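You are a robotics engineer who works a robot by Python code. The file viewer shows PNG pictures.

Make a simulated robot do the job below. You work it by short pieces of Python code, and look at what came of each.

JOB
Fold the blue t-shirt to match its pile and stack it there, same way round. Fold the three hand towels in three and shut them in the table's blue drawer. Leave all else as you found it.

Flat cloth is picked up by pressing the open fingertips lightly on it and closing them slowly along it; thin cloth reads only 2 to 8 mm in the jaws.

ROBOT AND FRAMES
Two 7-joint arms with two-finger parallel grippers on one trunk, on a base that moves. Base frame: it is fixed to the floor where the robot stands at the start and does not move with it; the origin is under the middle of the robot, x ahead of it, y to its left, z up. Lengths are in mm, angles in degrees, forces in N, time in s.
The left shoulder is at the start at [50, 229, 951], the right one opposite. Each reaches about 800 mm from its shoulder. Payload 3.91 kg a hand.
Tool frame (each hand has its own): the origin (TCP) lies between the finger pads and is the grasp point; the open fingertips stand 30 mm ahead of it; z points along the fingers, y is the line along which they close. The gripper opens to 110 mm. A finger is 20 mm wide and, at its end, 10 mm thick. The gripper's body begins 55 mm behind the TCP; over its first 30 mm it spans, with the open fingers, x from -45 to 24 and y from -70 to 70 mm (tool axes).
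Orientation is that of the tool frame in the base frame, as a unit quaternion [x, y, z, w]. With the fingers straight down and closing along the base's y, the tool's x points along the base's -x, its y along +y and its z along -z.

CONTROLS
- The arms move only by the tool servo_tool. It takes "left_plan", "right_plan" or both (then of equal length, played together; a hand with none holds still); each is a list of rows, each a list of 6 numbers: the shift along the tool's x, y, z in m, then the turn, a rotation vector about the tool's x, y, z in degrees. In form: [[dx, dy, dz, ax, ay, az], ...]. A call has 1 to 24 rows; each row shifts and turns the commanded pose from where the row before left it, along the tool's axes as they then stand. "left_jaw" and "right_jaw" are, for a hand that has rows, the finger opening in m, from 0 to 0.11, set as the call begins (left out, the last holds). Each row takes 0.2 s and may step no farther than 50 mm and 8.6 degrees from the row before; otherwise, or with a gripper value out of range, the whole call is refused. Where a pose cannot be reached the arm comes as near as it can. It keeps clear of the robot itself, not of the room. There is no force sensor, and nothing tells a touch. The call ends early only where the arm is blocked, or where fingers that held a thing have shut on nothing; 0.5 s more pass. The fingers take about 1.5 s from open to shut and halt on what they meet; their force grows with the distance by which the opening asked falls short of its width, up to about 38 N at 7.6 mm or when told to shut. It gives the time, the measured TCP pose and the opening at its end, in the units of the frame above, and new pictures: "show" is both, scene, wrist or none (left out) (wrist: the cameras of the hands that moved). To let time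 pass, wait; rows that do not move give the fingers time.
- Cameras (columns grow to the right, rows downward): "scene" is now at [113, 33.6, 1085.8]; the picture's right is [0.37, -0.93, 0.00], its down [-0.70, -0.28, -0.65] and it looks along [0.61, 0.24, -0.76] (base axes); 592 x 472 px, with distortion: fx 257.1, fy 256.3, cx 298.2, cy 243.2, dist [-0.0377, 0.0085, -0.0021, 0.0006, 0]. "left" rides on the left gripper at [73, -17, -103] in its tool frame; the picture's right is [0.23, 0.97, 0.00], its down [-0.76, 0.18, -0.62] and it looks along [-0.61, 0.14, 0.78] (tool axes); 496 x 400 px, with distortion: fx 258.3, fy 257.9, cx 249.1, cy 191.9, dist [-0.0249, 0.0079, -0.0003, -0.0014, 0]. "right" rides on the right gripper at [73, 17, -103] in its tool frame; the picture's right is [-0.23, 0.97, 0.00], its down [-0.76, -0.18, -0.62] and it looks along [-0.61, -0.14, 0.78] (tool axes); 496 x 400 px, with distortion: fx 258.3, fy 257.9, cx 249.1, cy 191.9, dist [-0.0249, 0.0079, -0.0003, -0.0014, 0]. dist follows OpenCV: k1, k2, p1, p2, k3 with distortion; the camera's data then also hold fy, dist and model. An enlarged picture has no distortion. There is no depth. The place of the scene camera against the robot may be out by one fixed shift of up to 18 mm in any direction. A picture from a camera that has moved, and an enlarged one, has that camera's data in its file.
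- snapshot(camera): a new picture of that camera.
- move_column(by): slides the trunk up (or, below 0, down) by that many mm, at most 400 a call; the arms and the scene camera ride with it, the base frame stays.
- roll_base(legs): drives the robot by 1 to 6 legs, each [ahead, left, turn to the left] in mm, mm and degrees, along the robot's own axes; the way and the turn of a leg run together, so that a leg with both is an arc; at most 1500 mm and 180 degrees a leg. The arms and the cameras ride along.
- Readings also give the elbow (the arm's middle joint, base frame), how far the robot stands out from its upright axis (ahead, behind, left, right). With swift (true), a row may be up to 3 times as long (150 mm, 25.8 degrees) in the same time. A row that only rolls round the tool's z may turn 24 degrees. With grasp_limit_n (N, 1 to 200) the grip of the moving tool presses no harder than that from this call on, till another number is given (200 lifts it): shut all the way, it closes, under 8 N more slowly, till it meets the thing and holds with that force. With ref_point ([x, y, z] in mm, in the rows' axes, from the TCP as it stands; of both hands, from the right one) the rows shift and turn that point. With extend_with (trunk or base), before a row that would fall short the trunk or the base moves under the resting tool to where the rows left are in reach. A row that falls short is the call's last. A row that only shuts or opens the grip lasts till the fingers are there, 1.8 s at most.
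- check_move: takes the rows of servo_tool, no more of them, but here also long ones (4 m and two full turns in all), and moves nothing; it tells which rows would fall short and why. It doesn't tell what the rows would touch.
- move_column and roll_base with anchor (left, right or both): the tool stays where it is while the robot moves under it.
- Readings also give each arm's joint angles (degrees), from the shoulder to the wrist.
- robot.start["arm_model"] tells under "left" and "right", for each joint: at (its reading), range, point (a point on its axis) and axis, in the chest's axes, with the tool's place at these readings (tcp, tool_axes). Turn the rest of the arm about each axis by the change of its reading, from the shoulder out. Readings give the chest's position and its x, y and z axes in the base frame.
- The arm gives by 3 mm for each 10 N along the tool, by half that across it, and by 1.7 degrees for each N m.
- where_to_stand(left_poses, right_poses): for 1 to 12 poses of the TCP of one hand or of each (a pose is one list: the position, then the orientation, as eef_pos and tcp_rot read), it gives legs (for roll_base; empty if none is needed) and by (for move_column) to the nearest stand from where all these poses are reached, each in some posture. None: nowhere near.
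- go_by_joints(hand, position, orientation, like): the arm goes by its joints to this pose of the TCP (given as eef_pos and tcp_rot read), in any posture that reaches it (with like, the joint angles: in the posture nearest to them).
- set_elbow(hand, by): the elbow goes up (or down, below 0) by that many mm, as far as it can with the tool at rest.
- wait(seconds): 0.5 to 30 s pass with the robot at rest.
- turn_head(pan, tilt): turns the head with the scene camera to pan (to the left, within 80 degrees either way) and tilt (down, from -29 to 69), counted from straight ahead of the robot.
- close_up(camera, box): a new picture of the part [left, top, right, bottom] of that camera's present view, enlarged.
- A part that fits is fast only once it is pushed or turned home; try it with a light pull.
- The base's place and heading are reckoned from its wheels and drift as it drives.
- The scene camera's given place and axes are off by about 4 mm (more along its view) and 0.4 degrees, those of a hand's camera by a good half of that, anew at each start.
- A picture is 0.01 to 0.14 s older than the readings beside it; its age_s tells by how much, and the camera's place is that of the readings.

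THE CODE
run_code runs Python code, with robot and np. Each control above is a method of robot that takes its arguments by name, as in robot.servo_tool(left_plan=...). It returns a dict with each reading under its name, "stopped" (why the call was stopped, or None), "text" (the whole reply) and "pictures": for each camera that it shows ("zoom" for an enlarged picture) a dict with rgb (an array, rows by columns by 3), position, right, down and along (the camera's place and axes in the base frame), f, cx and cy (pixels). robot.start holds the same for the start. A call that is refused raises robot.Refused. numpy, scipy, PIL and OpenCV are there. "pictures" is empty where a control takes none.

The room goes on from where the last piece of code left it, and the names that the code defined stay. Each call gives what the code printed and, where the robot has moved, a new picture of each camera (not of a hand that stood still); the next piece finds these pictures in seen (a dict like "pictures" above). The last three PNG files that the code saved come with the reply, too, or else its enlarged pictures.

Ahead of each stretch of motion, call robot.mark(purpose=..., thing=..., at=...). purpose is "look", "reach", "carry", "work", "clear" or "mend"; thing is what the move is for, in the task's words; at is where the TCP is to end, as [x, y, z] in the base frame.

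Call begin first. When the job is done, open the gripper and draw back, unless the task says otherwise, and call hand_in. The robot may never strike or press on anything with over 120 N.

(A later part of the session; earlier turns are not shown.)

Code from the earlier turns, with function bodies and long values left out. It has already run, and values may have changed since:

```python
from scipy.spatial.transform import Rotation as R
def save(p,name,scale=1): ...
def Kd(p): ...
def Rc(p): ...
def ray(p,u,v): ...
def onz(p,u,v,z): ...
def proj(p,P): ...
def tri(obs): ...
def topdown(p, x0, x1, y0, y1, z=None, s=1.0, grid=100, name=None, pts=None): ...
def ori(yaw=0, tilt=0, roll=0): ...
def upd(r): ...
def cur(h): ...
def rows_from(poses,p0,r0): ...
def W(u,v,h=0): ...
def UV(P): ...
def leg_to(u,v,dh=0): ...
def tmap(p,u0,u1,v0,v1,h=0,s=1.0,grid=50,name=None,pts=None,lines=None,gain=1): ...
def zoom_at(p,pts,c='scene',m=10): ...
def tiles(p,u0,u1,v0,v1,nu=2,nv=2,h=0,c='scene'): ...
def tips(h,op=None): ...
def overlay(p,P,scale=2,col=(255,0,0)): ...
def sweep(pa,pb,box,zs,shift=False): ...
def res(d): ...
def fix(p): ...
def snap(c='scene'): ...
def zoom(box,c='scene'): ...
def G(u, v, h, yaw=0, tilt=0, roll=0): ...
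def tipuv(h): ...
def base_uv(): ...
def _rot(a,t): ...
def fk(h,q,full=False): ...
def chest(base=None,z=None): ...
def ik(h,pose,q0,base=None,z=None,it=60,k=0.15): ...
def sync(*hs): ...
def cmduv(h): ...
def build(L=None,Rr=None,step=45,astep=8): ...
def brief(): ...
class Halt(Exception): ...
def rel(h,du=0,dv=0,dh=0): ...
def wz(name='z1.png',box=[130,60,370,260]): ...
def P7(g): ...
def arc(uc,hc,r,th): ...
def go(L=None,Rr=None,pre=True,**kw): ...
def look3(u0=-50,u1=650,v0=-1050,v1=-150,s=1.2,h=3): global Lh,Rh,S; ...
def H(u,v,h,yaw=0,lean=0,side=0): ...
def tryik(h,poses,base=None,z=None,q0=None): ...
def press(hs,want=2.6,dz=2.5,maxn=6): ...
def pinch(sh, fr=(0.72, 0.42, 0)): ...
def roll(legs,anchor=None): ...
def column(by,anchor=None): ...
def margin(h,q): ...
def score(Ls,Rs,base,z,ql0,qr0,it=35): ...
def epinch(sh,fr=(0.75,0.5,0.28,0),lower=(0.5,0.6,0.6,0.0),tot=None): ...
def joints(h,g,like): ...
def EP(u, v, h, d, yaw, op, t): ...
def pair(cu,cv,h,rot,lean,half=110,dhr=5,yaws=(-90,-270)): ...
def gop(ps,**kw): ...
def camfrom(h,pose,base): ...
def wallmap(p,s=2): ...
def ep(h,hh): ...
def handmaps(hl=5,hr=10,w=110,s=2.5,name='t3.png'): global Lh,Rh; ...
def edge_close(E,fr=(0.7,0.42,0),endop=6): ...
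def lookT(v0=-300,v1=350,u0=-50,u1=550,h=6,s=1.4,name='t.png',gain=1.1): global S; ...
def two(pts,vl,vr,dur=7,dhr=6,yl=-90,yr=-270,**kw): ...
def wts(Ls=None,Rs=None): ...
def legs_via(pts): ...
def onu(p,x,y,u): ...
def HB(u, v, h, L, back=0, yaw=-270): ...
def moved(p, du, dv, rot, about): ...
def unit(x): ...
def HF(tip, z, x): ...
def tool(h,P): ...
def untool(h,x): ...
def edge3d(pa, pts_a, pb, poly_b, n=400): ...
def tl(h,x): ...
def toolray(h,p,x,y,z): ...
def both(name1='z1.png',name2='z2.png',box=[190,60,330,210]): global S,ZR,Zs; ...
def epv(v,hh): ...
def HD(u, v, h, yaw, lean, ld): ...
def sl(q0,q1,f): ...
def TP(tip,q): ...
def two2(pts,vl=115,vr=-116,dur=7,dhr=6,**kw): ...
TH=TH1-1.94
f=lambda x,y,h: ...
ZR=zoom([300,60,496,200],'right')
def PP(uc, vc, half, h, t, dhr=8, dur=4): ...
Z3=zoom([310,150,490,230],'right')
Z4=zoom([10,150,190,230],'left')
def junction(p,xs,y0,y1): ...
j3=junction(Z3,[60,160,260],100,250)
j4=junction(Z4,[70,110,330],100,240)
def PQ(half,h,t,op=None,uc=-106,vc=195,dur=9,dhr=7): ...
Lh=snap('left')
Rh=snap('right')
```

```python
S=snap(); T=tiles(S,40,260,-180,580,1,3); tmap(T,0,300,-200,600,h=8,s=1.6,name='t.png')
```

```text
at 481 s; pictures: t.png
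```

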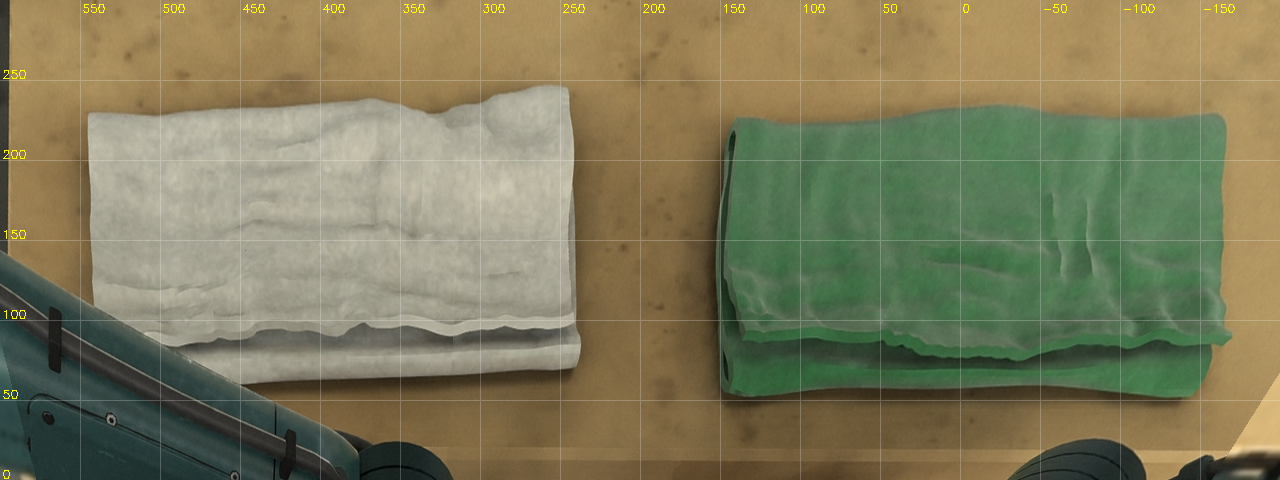

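```python
LN=0
def EP(u,v,h,d,yaw,op,t):
    d=np.array(d,float); d/=np.linalg.norm(d)
    c=np.array([u,v])+d*op/2*np.cos(np.radians(t)); hc=h-op/2*np.sin(np.radians(t))
    ax=np.array([-d[1],d[0],0])
    q=R.from_euler('z',TH,degrees=True)*R.from_euler('y',-LN,degrees=True)*R.from_rotvec(ax*t,degrees=True)*R.from_euler('z',yaw,degrees=True)*R.from_quat([0,1,0,0])
    return (W(c[0],c[1],hc)-q.apply([0,0,30]),q)
up=[PQ(115,-70,6,44),PQ(115,10,8,44,uc=-98,vc=215),PQ(115,65,9,44,uc=-10,vc=300)]
LN=4
E={'left':dict(u=135,v=505,d=(-0.04,1),yaw=-178,op=46,t0=10,t1=14),'right':dict(u=150,v=276,d=(0.04,-1),yaw=182,op=46,t0=10,t1=14)}
robot.mark(purpose='reach',thing="the ends of the folded white hand towel",at=[float(x) for x in ep('left',6)[0]])
path=up+[(ep('left',55),ep('right',62))]
gop(path+[(EP(135,505,5,(-0.04,1),-178,12,14),EP(150,276,12,(0.04,-1),182,12,14))],check=True)
gop(path,lj=46,rj=46,step=[35,45,45,45])
handmaps(hl=8,hr=15,w=110,s=2.5)
S=snap(); T=tiles(S,-210,0,20,380,1,2,h=-145); tmap(T,-230,30,0,400,h=-143,s=2.5,name='t.png',gain=1.3)
```

```text
13 rows; every row is in reach
left tip [133.3 527.9  50. ] cmd [134.1 527.6  51. ] dang 0.1 open 47.0 q [96, 26, -102, 60, 105, -76, -147]
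right tip [148.7 254.9  56.6] cmd [150.9 253.4  58. ] dang 0.4 open 46.8 q [95, 15, -101, 48, 107, -78, -152]
t 483.3 base [-482.9  364.3] -0.3 chest z 1065.5 stopped None
at 483 s; pictures: scene, right, left, t3.png, t.png
```

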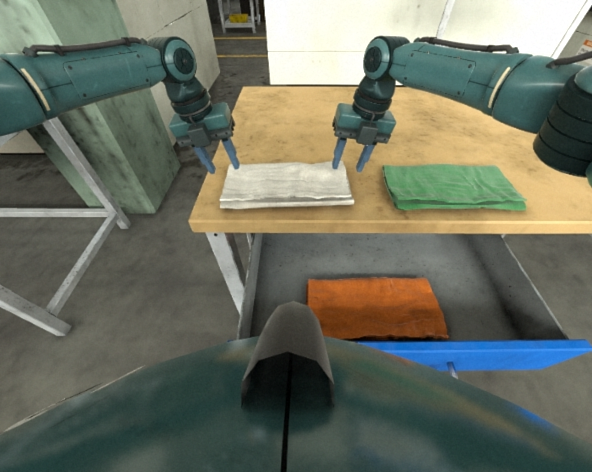

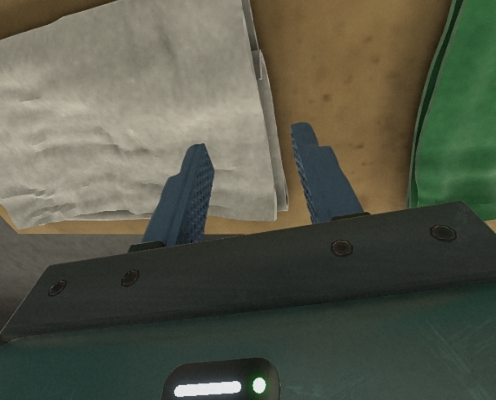

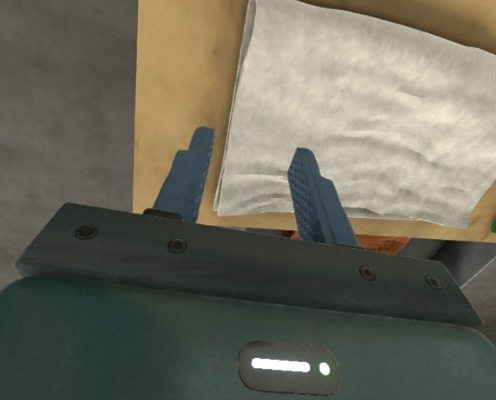

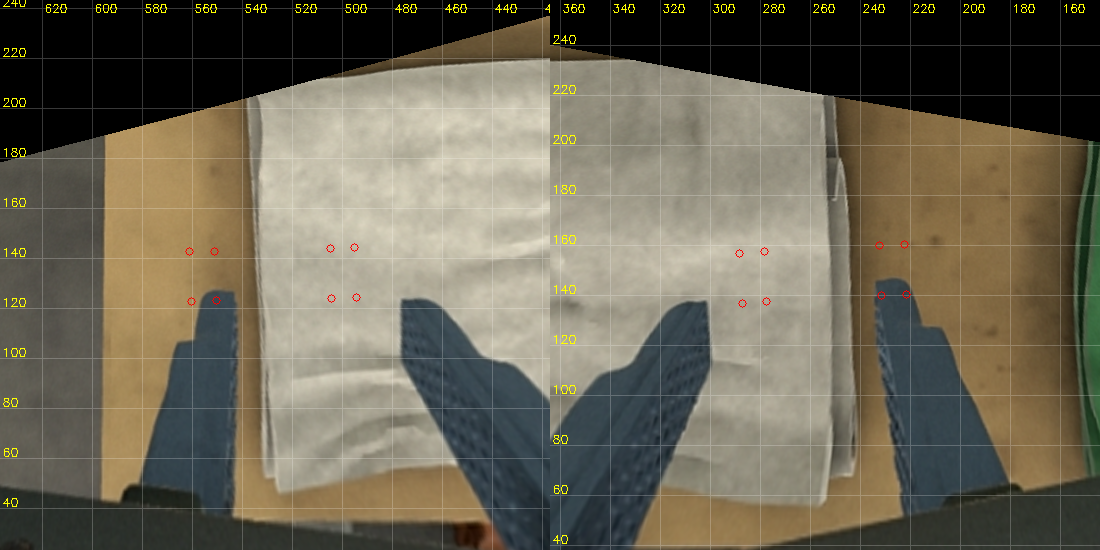

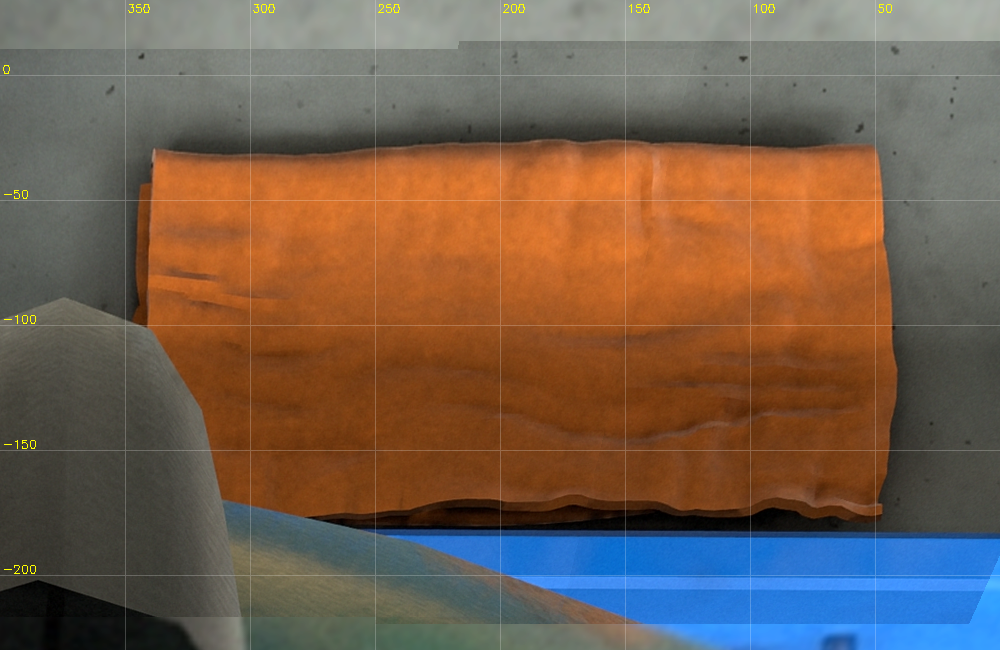

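```python
E['left'].update(v=499,u=132); E['right'].update(v=280,u=150)
go(L=[ep('left',22),ep('left',7)],Rr=[ep('right',28),ep('right',13.5)],step=[34,8],quiet=True)
press(['left','right'],want=3)
wz('z1.png',[150,50,350,240])
```

```text
{'left': (np.float64(3.6), np.float64(3.0)), 'right': (np.float64(12.9), np.float64(9.5))}
{'left': (np.float64(3.1), np.float64(0.5)), 'right': (np.float64(12.9), np.float64(9.5))}
at 485 s; pictures: scene, right, left, z1.png
```

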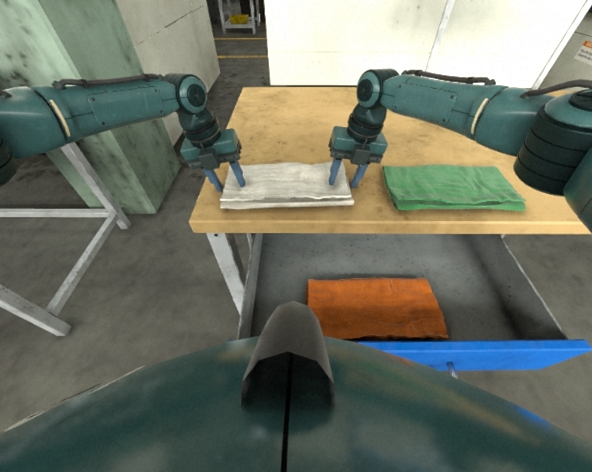

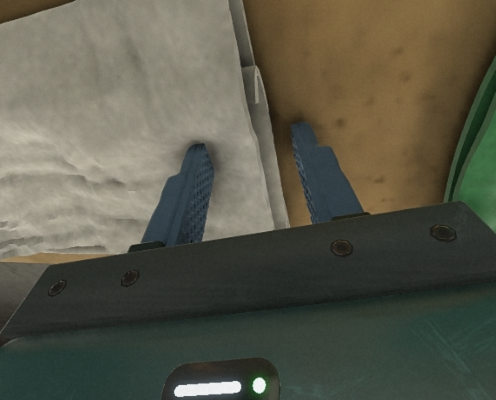

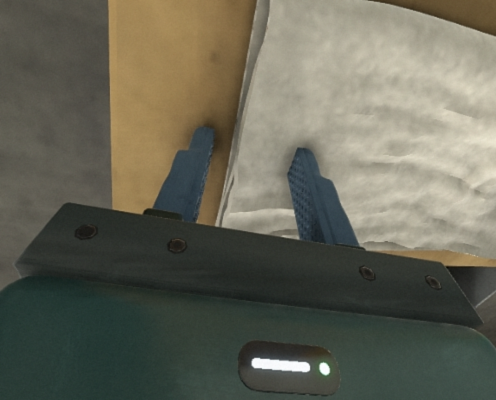

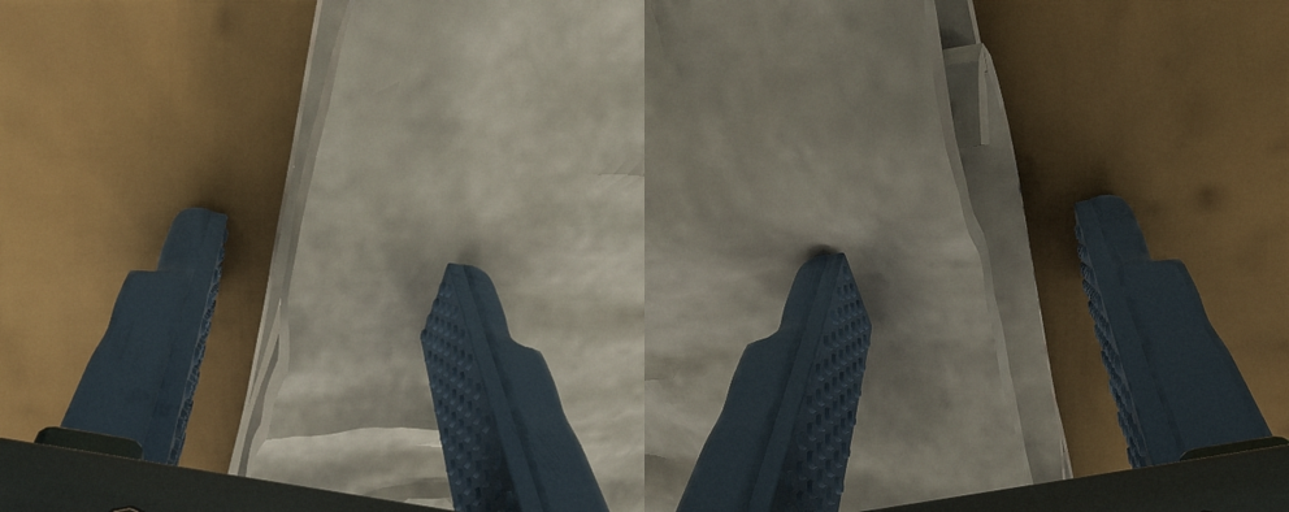

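```python
edge_close(E,endop=11)
wz('z2.png',[150,20,350,240])
```

```text
left tip [130.6 503.2   7. ] cmd [131.8 504.3   3.2] dang 0.6 open 9.7 q [90, 26, -101, 60, 105, -69, -147]
right tip [148.3 275.9  14.4] cmd [150.2 274.7  12.2] dang 0.2 open 8.4 q [89, 13, -98, 46, 106, -73, -153]
t 488.4 base [-482.8  364.3] -0.3 chest z 1067.1 stopped None
at 488 s; pictures: scene, right, left, z2.png
```

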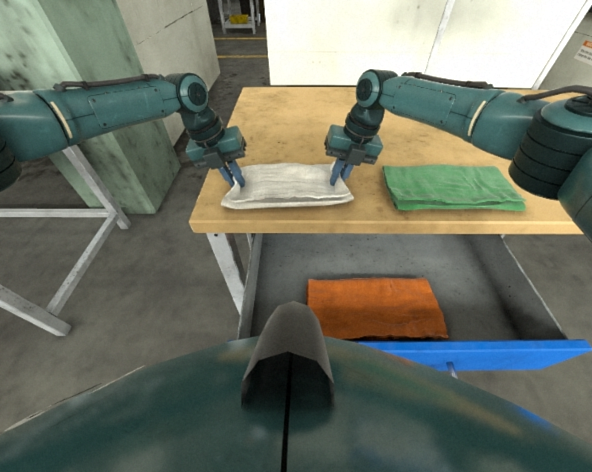

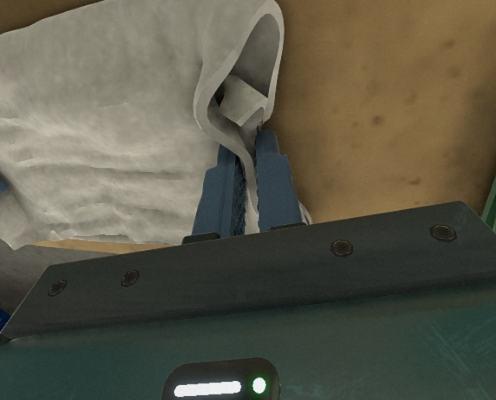

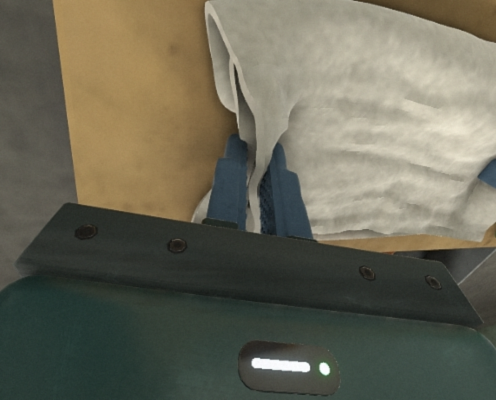

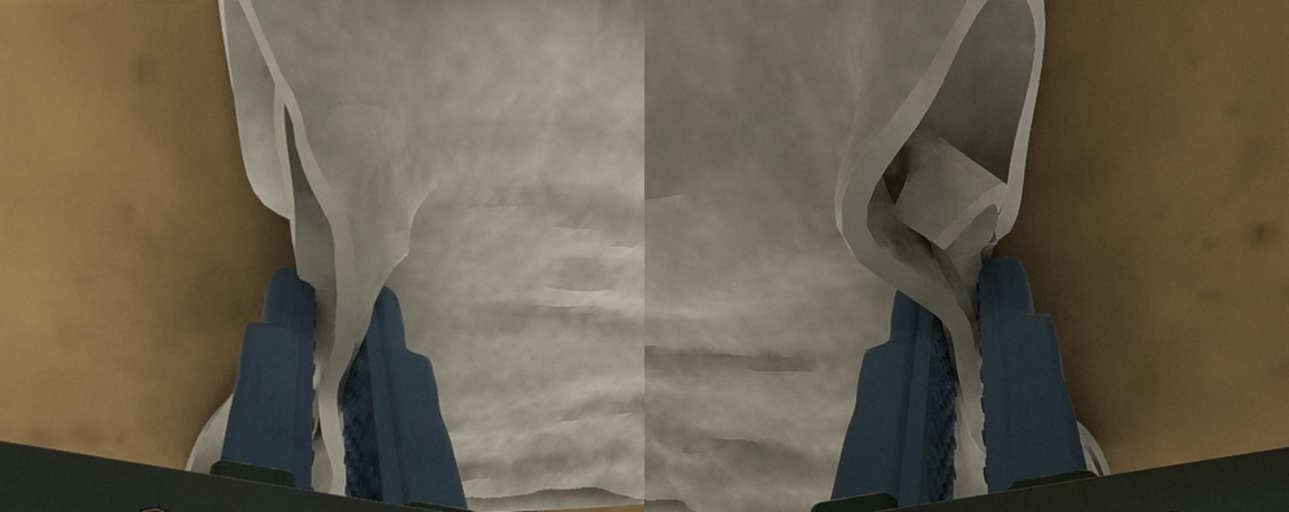

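```python
LN=0
robot.mark(purpose='carry',thing="the folded white hand towel, into the blue drawer",at=[float(x) for x in PQ(109,-126,13)[0][0]])
path=[PQ(100,45,12,uc=135,vc=389,dur=16),PQ(91,95,10,uc=100,vc=365,dur=14),PQ(91,95,10,uc=-70,vc=230),PQ(91,60,10,uc=-105,vc=197)]
gop(path,step=[20,28,38,28])
Lh=snap('left'); Rh=snap('right'); save(np.hstack([Lh['rgb'],Rh['rgb']]),'z1.png',1.4)
S=snap(); Zd=zoom([280,170,520,350]); save(Zd,'z2.png',2)
```

```text
left tip [-110.4  292.7   59.2] cmd [-109.5  292.9   59.1] dang 0.0 open 9.0 q [104, 10, -103, 102, 102, -67, -90]
right tip [-102.4  102.1   64.7] cmd [-100.5  102.1   66.3] dang 0.4 open 7.6 q [105, 70, -105, 120, 101, -80, -131]
t 491.9 base [-482.8  364.3] -0.3 chest z 1065.8 stopped None
at 493 s; pictures: scene, right, left, z1.png, z2.png
```

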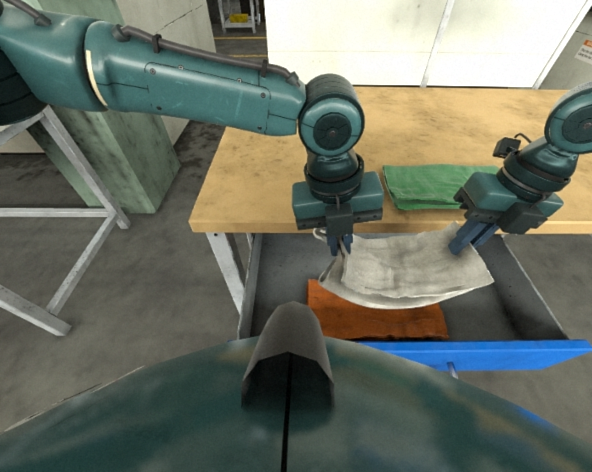

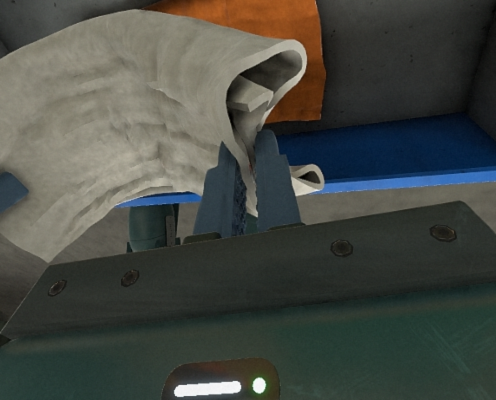

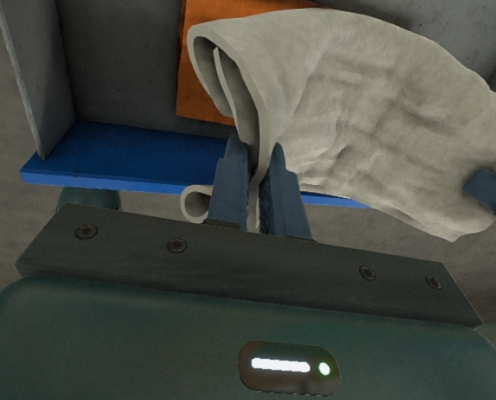

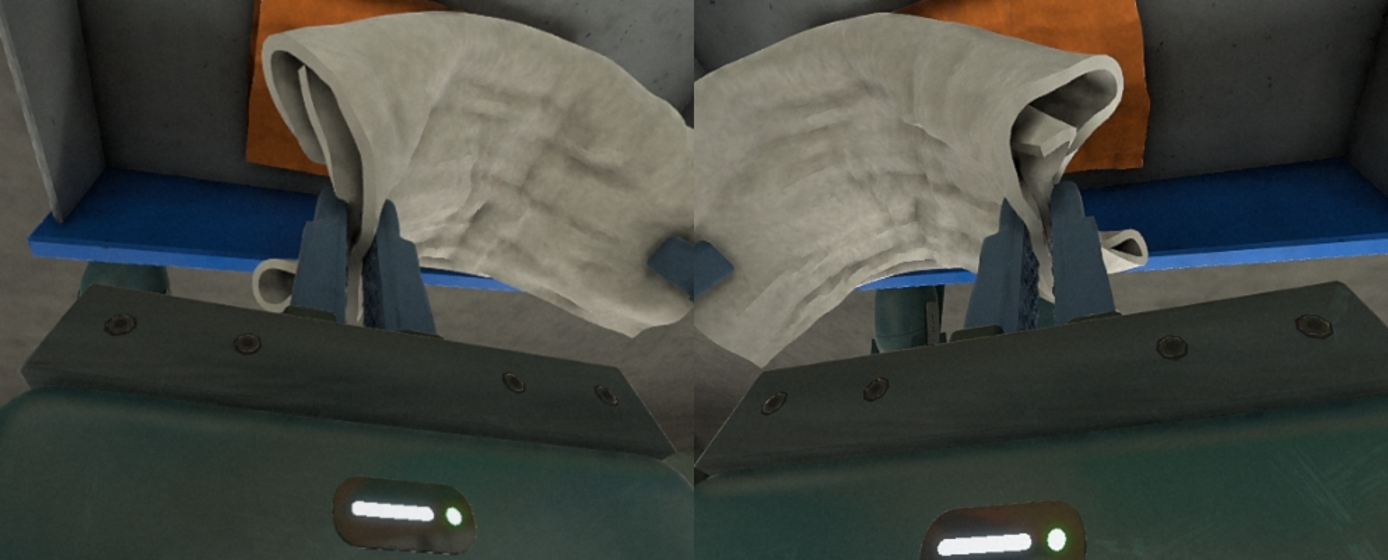

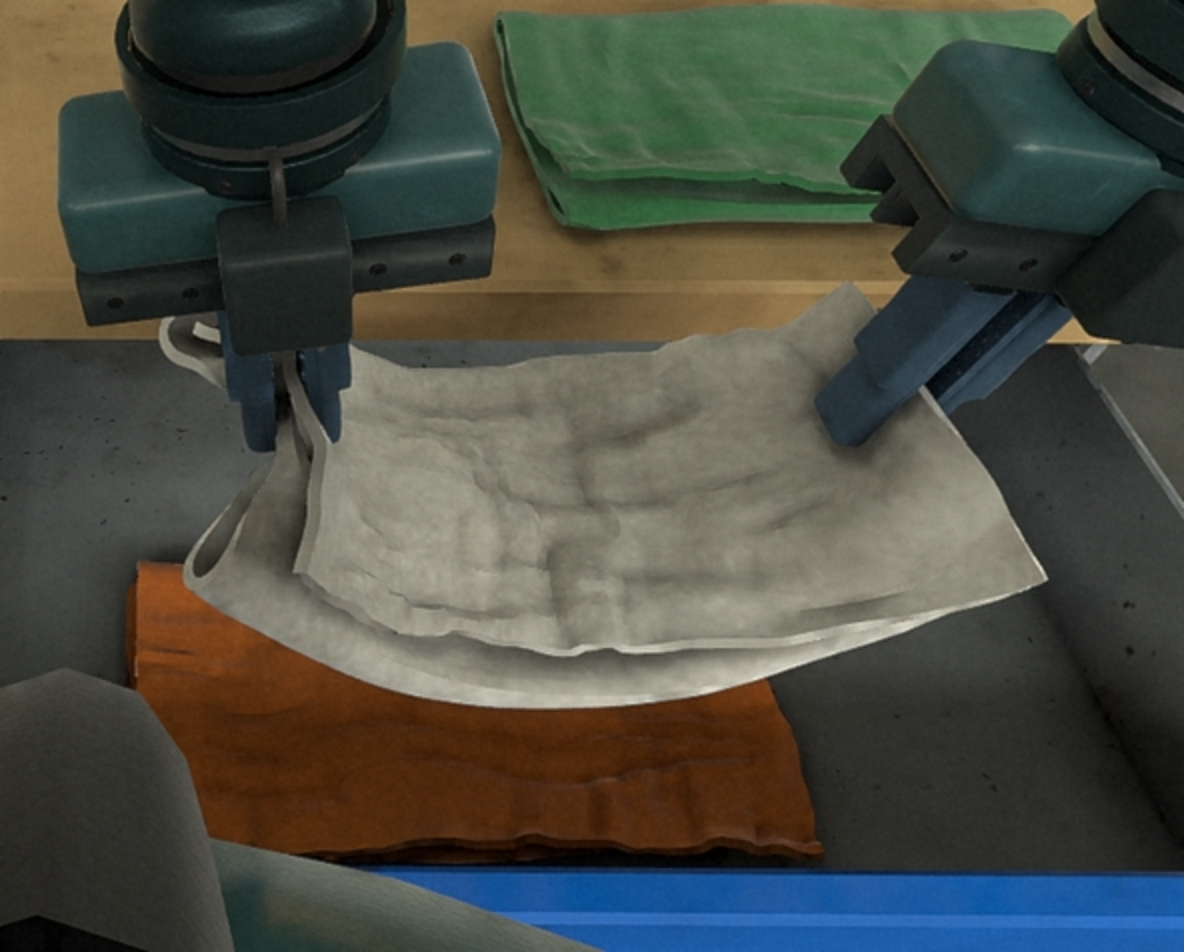

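```python
k=dict(uc=-104,vc=195)
gop([PQ(91,-62,10,**k),PQ(94,-84,10,**k),PQ(103,-107,12,**k),PQ(109,-126,13,**k)],step=[32,18,13,10])
Lh=snap('left'); Rh=snap('right'); save(np.hstack([Lh['rgb'],Rh['rgb']]),'z1.png',1.4)
```

```text
left tip [-109.1  307.9 -127.4] cmd [-108.5  308.9 -127.1] dang 0.4 open 9.0 q [87, 8, -120, 96, 82, -48, -88]
right tip [-101.1   82.4 -120.8] cmd [ -99.5   82.1 -119.9] dang 0.3 open 7.6 q [85, 66, -117, 109, 88, -52, -140]
t 495.1 base [-482.8  364.3] -0.3 chest z 1064.8 stopped None
at 495 s; pictures: scene, right, left, z1.png
```

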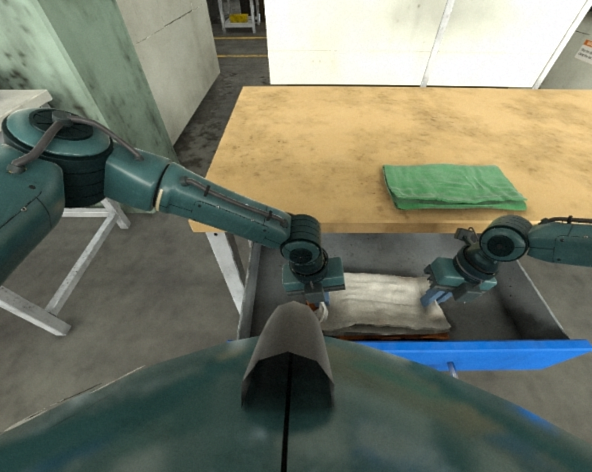

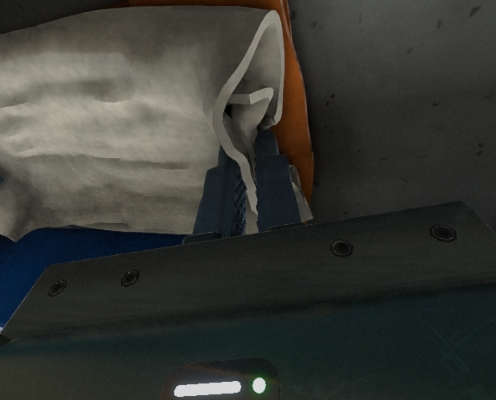

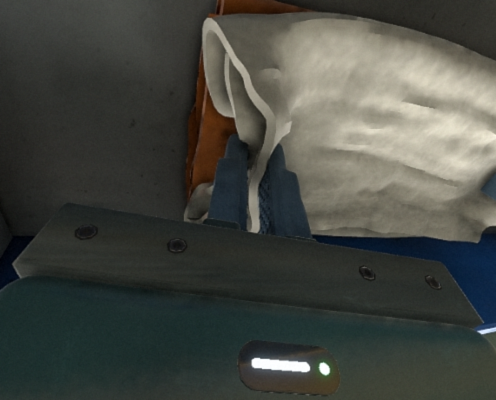

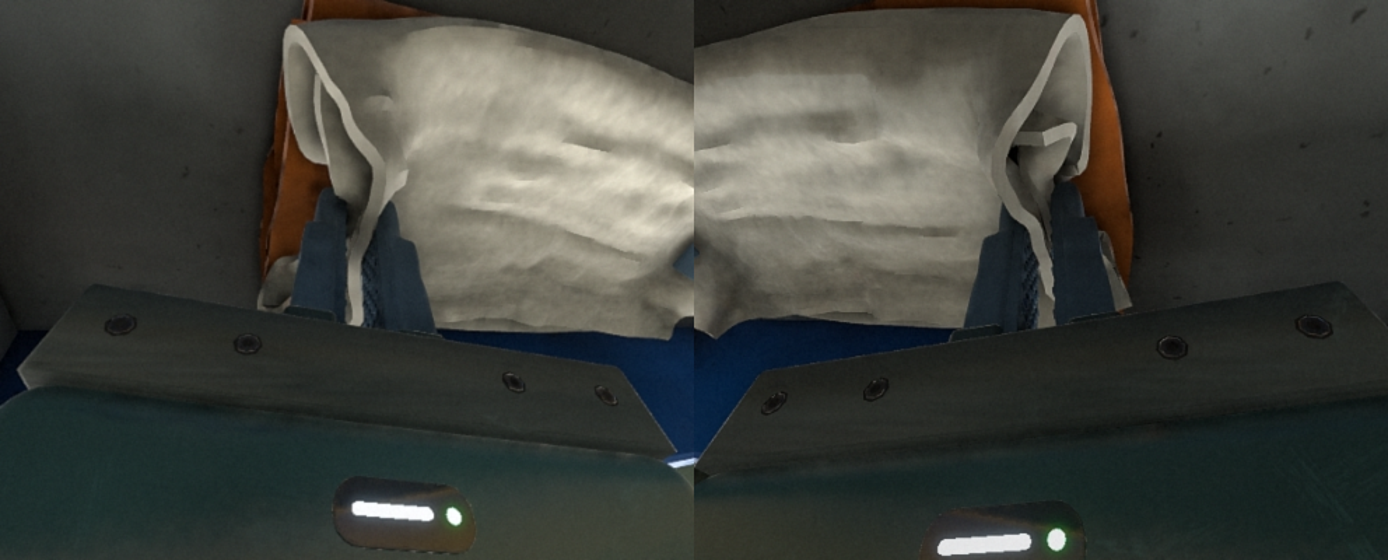

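```python
robot.mark(purpose='clear',thing="the folded white hand towel",at=[float(x) for x in PQ(115,70,8,44,**k)[0][0]])
gop([PQ(109,-125,10,22,**k),PQ(110,-124,8,35,**k),PQ(111,-123,6,46,**k)],lj=46,rj=46,step=12)
Lh=snap('left'); Rh=snap('right'); save(np.hstack([Lh['rgb'],Rh['rgb']]),'z1.png',1.4)
```

```text
left tip [-108.7  328.6 -126.1] cmd [-108.5  328.9 -125.4] dang 0.2 open 45.9 q [88, 6, -121, 96, 84, -54, -89]
right tip [-100.4   60.2 -118.9] cmd [ -99.5   61.1 -118.4] dang 0.2 open 45.6 q [86, 66, -118, 110, 82, -57, -135]
t 496.2 base [-482.8  364.3] -0.3 chest z 1064.8 stopped None
at 496 s; pictures: scene, right, left, z1.png
```

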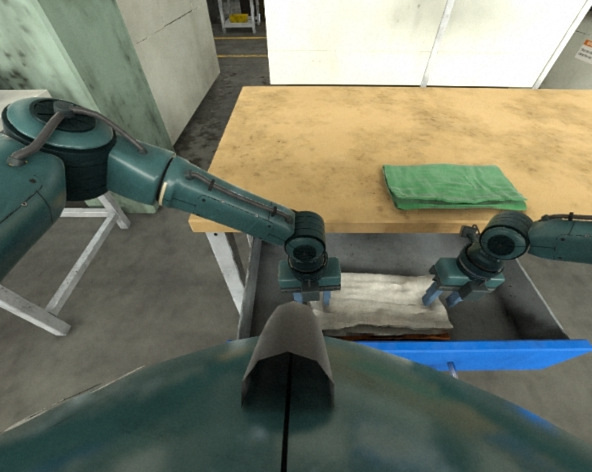

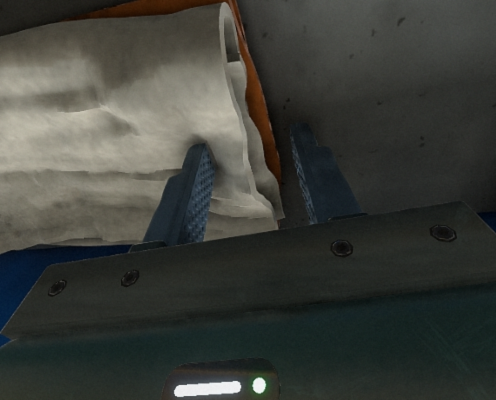

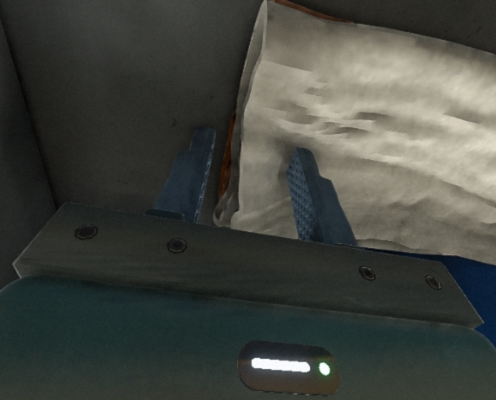

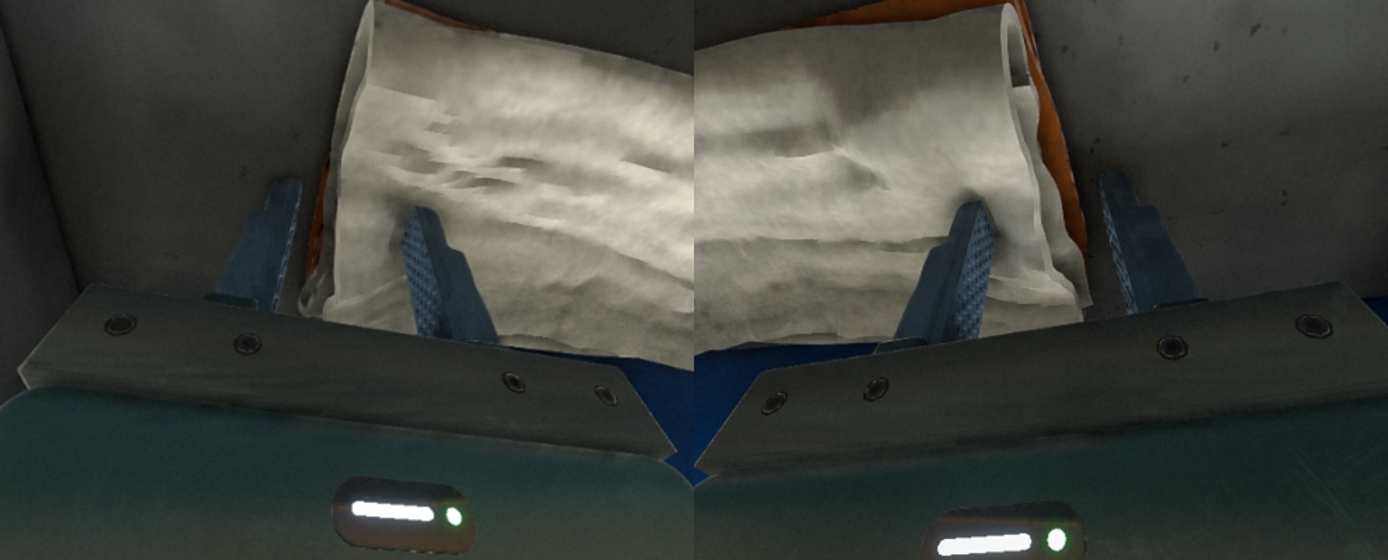

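```python
up=[PQ(112,-60,6,46,**k),PQ(113,15,8,46,uc=-96,vc=215),PQ(116,68,9,46,uc=-5,vc=275)]
LN=4; DV=330
E={'left':dict(u=133,v=111,d=(0,1),yaw=-180,op=46,t0=10,t1=14),'right':dict(u=140,v=-124,d=(0,-1),yaw=180,op=46,t0=10,t1=14)}
robot.mark(purpose='reach',thing="the ends of the folded green hand towel",at=[float(x) for x in ep('left',6)[0]])
gop(up+[(EP(125,111+DV,62,(0,1),-180,46,10),EP(132,-124+DV,69,(0,-1),180,46,10))],step=[35,45,45,45])
S=snap(); T=tiles(S,-210,0,20,380,1,2,h=-130); tmap(T,-230,30,0,400,h=-128,s=2.5,name='t.png',gain=1.2)
b=base_uv()[0]
r=roll([leg_to(b[0],b[1]-DV,-0.3)]); brief()
handmaps(hl=8,hr=15,w=110,s=2.5)
```

```text
left tip [124.3 464.2  57.4] cmd [125.  463.7  58. ] dang 0.3 open 45.9 q [98, 19, -105, 60, 108, -74, -142]
right tip [130.  184.5  63.7] cmd [132.  183.3  65. ] dang 0.4 open 45.6 q [97, 27, -102, 60, 107, -78, -151]
t 499.0 base [-482.9  364.3] -0.3 chest z 1065.8 stopped None
left tip [125.6 122.6  57.6] cmd [125.6 122.6  57.6] dang 0.0 open 45.9 q [98, 19, -105, 60, 108, -74, -142]
right tip [ 129.6 -157.1   64.2] cmd [ 129.6 -157.1   64.2] dang 0.0 open 45.6 q [97, 28, -102, 60, 107, -78, -150]
t 502.5 base [-480.8   27. ] -0.5 chest z 1065.6 stopped None
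at 503 s; pictures: scene, right, left, t.png, t3.png
```

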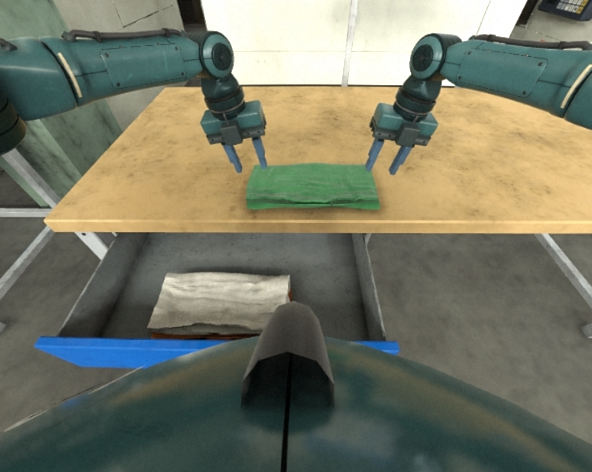

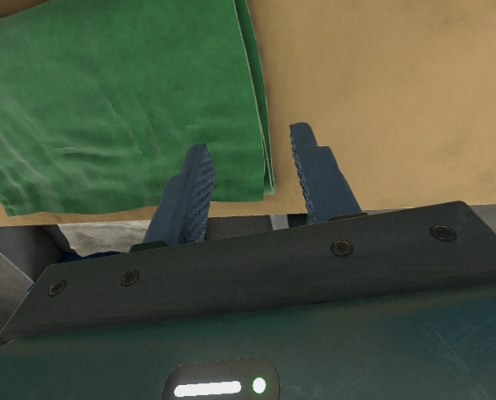

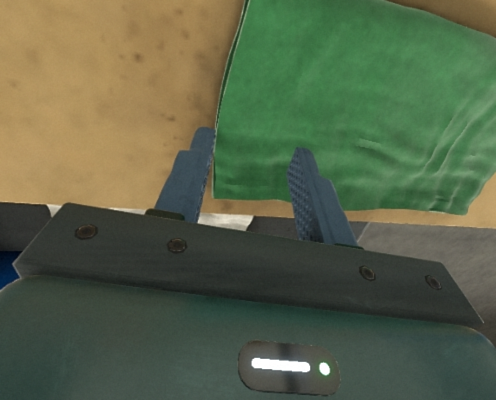

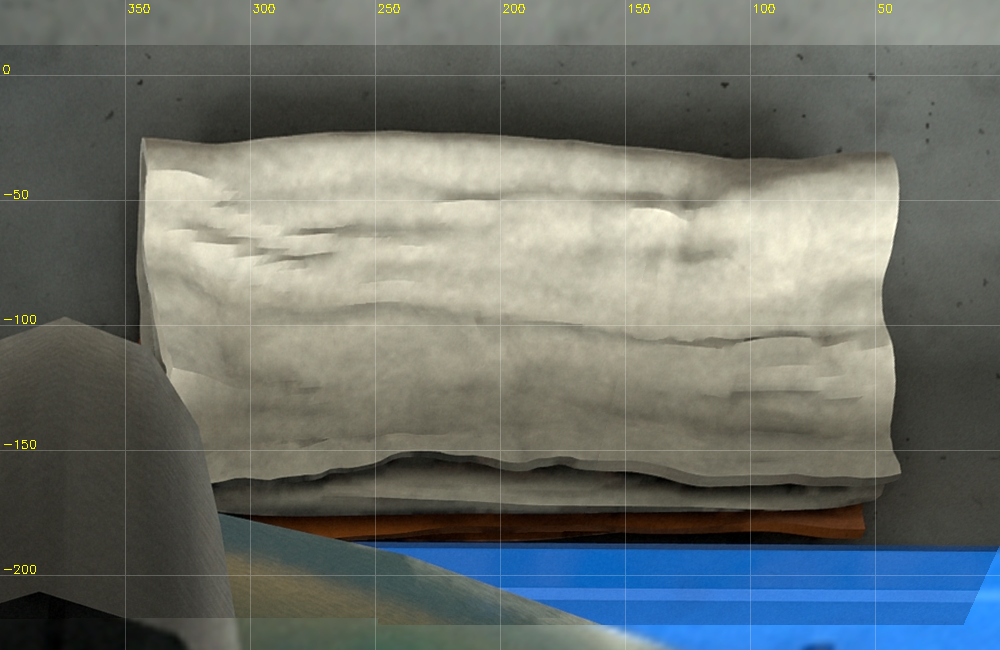

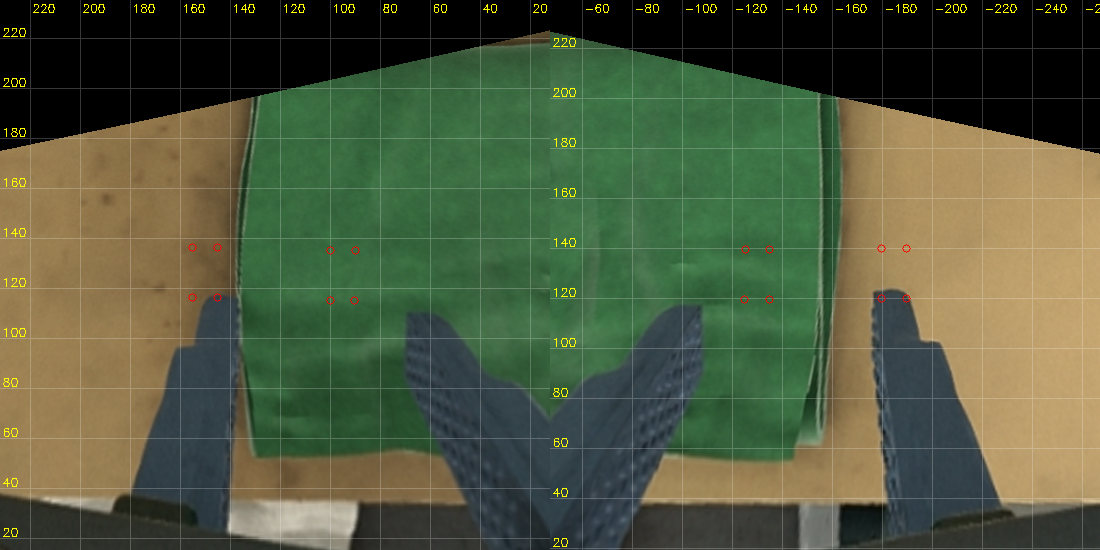

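```python
E['left'].update(v=102,u=134); E['right'].update(v=-126,u=140)
go(L=[ep('left',22),ep('left',5.5)],Rr=[ep('right',28),ep('right',13.5)],step=[38,8],quiet=True)
press(['left','right'],want=3)
wz('z1.png',[150,50,350,240])
```

```text
{'left': (np.float64(2.6), np.float64(1.5)), 'right': (np.float64(13.1), np.float64(9.5))}
{'left': (np.float64(2.4), np.float64(-0.7)), 'right': (np.float64(13.1), np.float64(9.5))}
at 504 s; pictures: scene, right, left, z1.png
```

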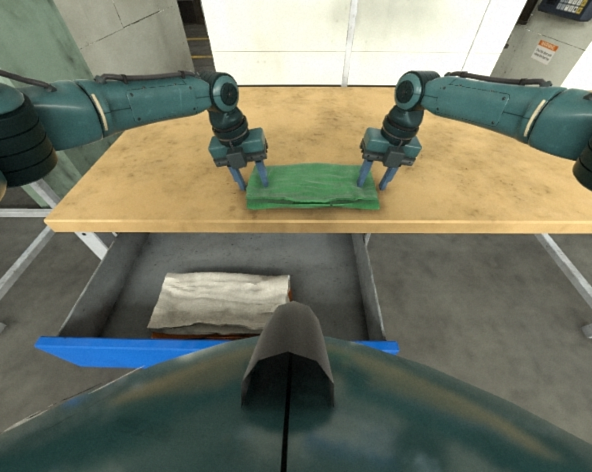

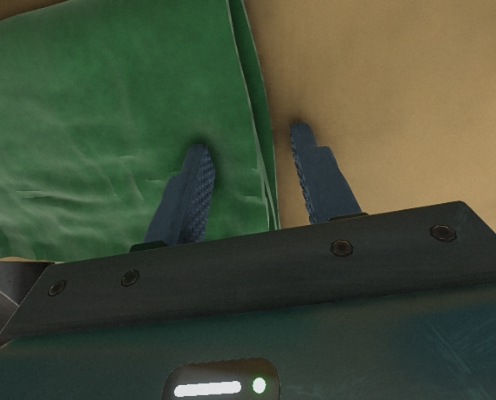

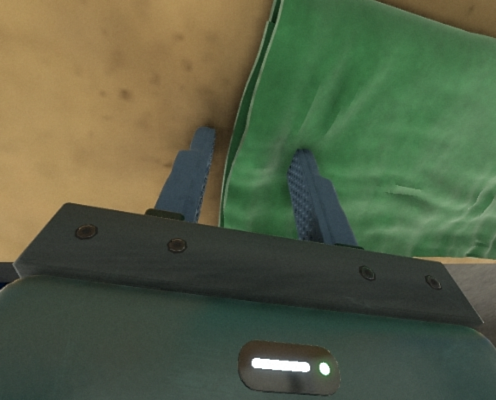

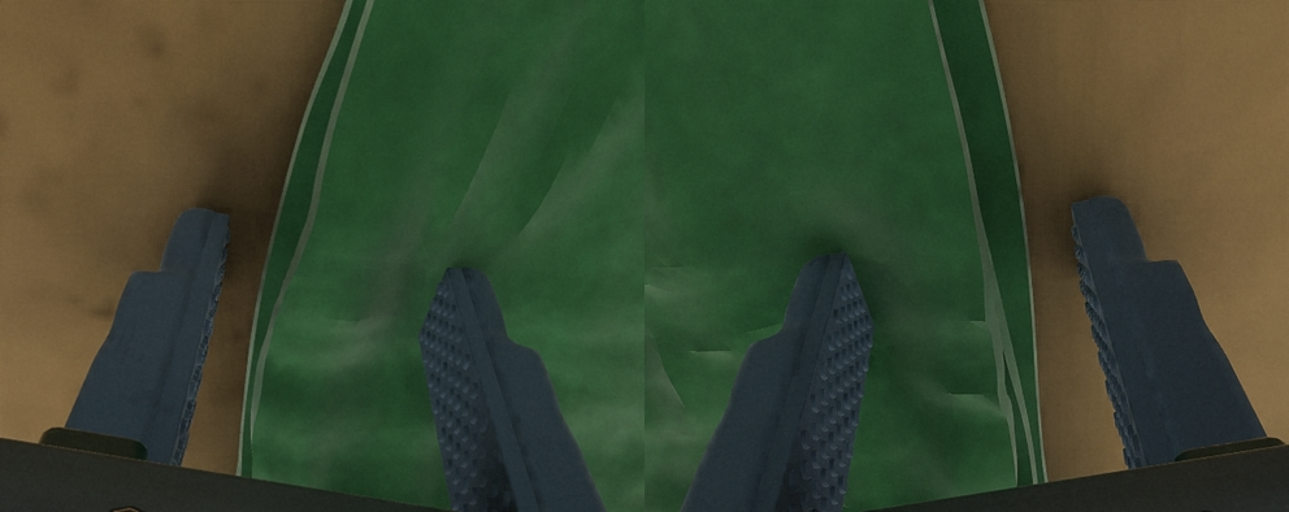

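```python
edge_close(E,endop=11)
wz('z2.png',[150,20,350,240])
S=snap(); T=tiles(S,-210,0,20,380,1,2,h=-130); tmap(T,-230,30,0,400,h=-128,s=2.5,name='t.png',gain=1.2)
```

```text
left tip [133.2 107.4   4.9] cmd [134.  107.3   2. ] dang 0.4 open 7.3 q [91, 18, -104, 56, 108, -68, -145]
right tip [ 139.9 -131.5   16.1] cmd [ 140.  -131.3   12.2] dang 0.3 open 7.3 q [91, 24, -102, 55, 108, -72, -154]
t 507.1 base [-480.7   26.8] -0.5 chest z 1064.1 stopped None
at 507 s; pictures: scene, right, left, z2.png, t.png
```

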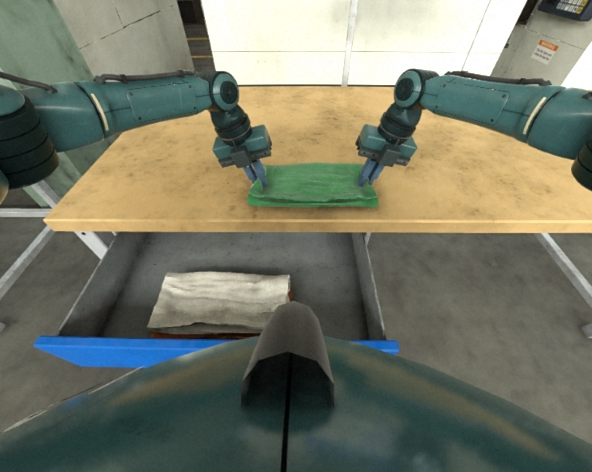

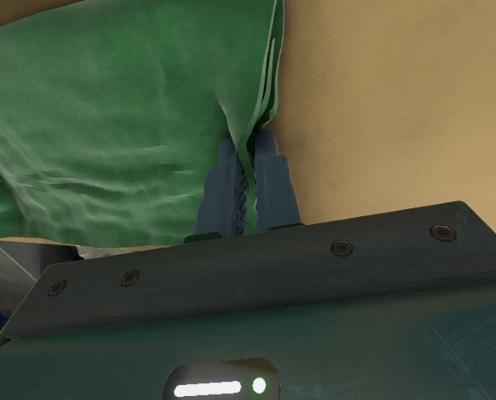

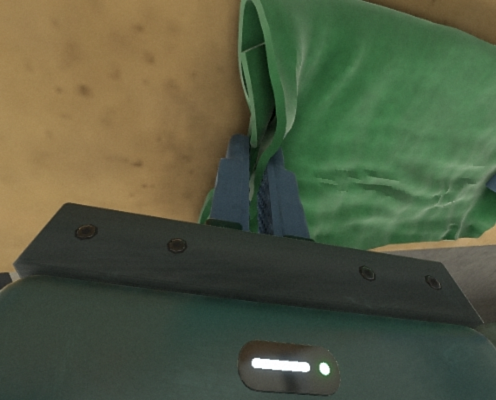

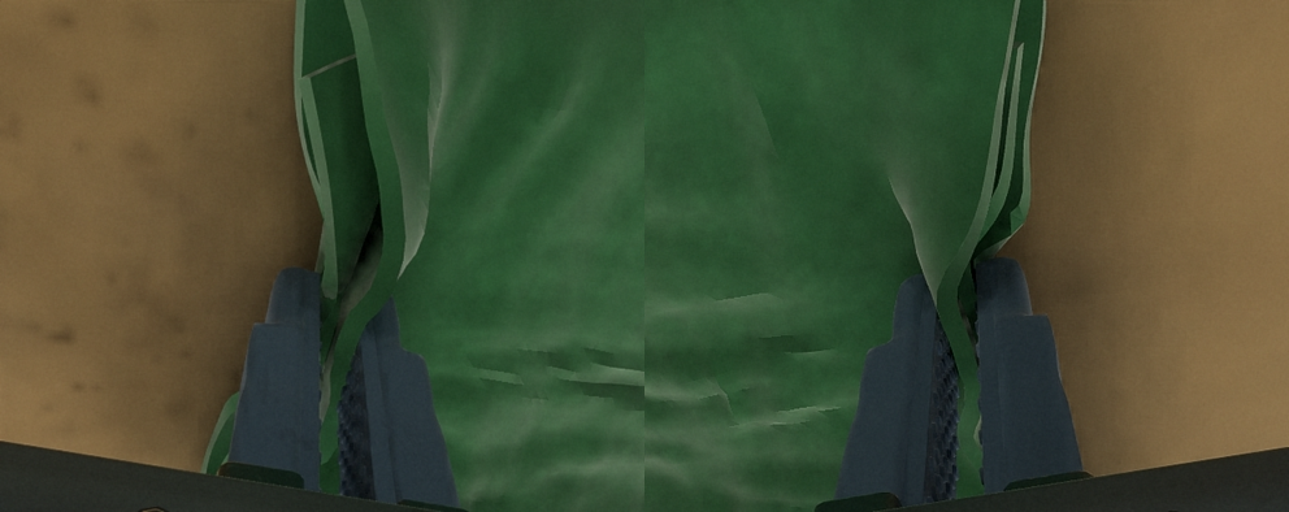

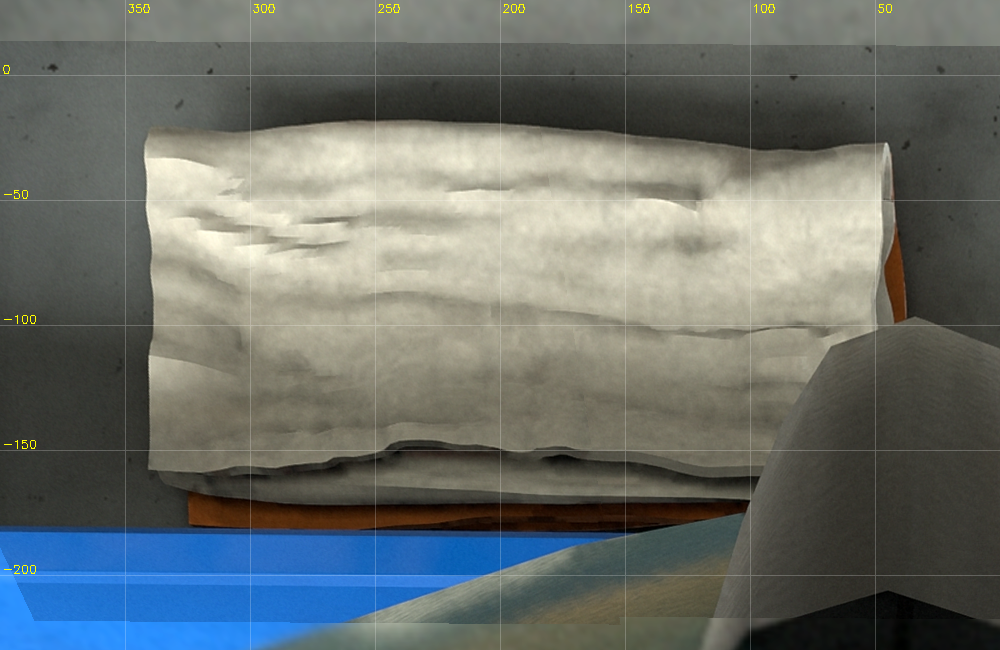

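```python
LN=0
k=dict(uc=-100,vc=193)
robot.mark(purpose='carry',thing="the folded green hand towel, into the blue drawer",at=[float(x) for x in PQ(114,-110,13,**k)[0][0]])
path=[PQ(105,45,12,uc=132,vc=-12,dur=7),PQ(96,97,10,uc=98,vc=15,dur=8),PQ(96,97,10,uc=-66,vc=160),PQ(96,60,10,**k)]
gop(path+[PQ(114,-110,13,**k)],check=True)
gop(path,step=[20,28,38,28])
Lh=snap('left'); Rh=snap('right'); save(np.hstack([Lh['rgb'],Rh['rgb']]),'z1.png',1.4)
S=snap(); Zd=zoom([70,170,310,350]); save(Zd,'z2.png',2)
```

```text
14 rows; every row is in reach
left tip [-104.2  293.3   59.2] cmd [-104.5  293.9   59.1] dang 0.2 open 7.0 q [108, 72, -108, 121, 100, -79, -132]
right tip [-95.   92.1  66.2] cmd [-95.5  93.1  66.3] dang 0.1 open 6.9 q [104, 10, -102, 99, 103, -68, -94]
t 511.0 base [-480.7   26.7] -0.5 chest z 1066.0 stopped None
at 511 s; pictures: scene, right, left, z1.png, z2.png
```

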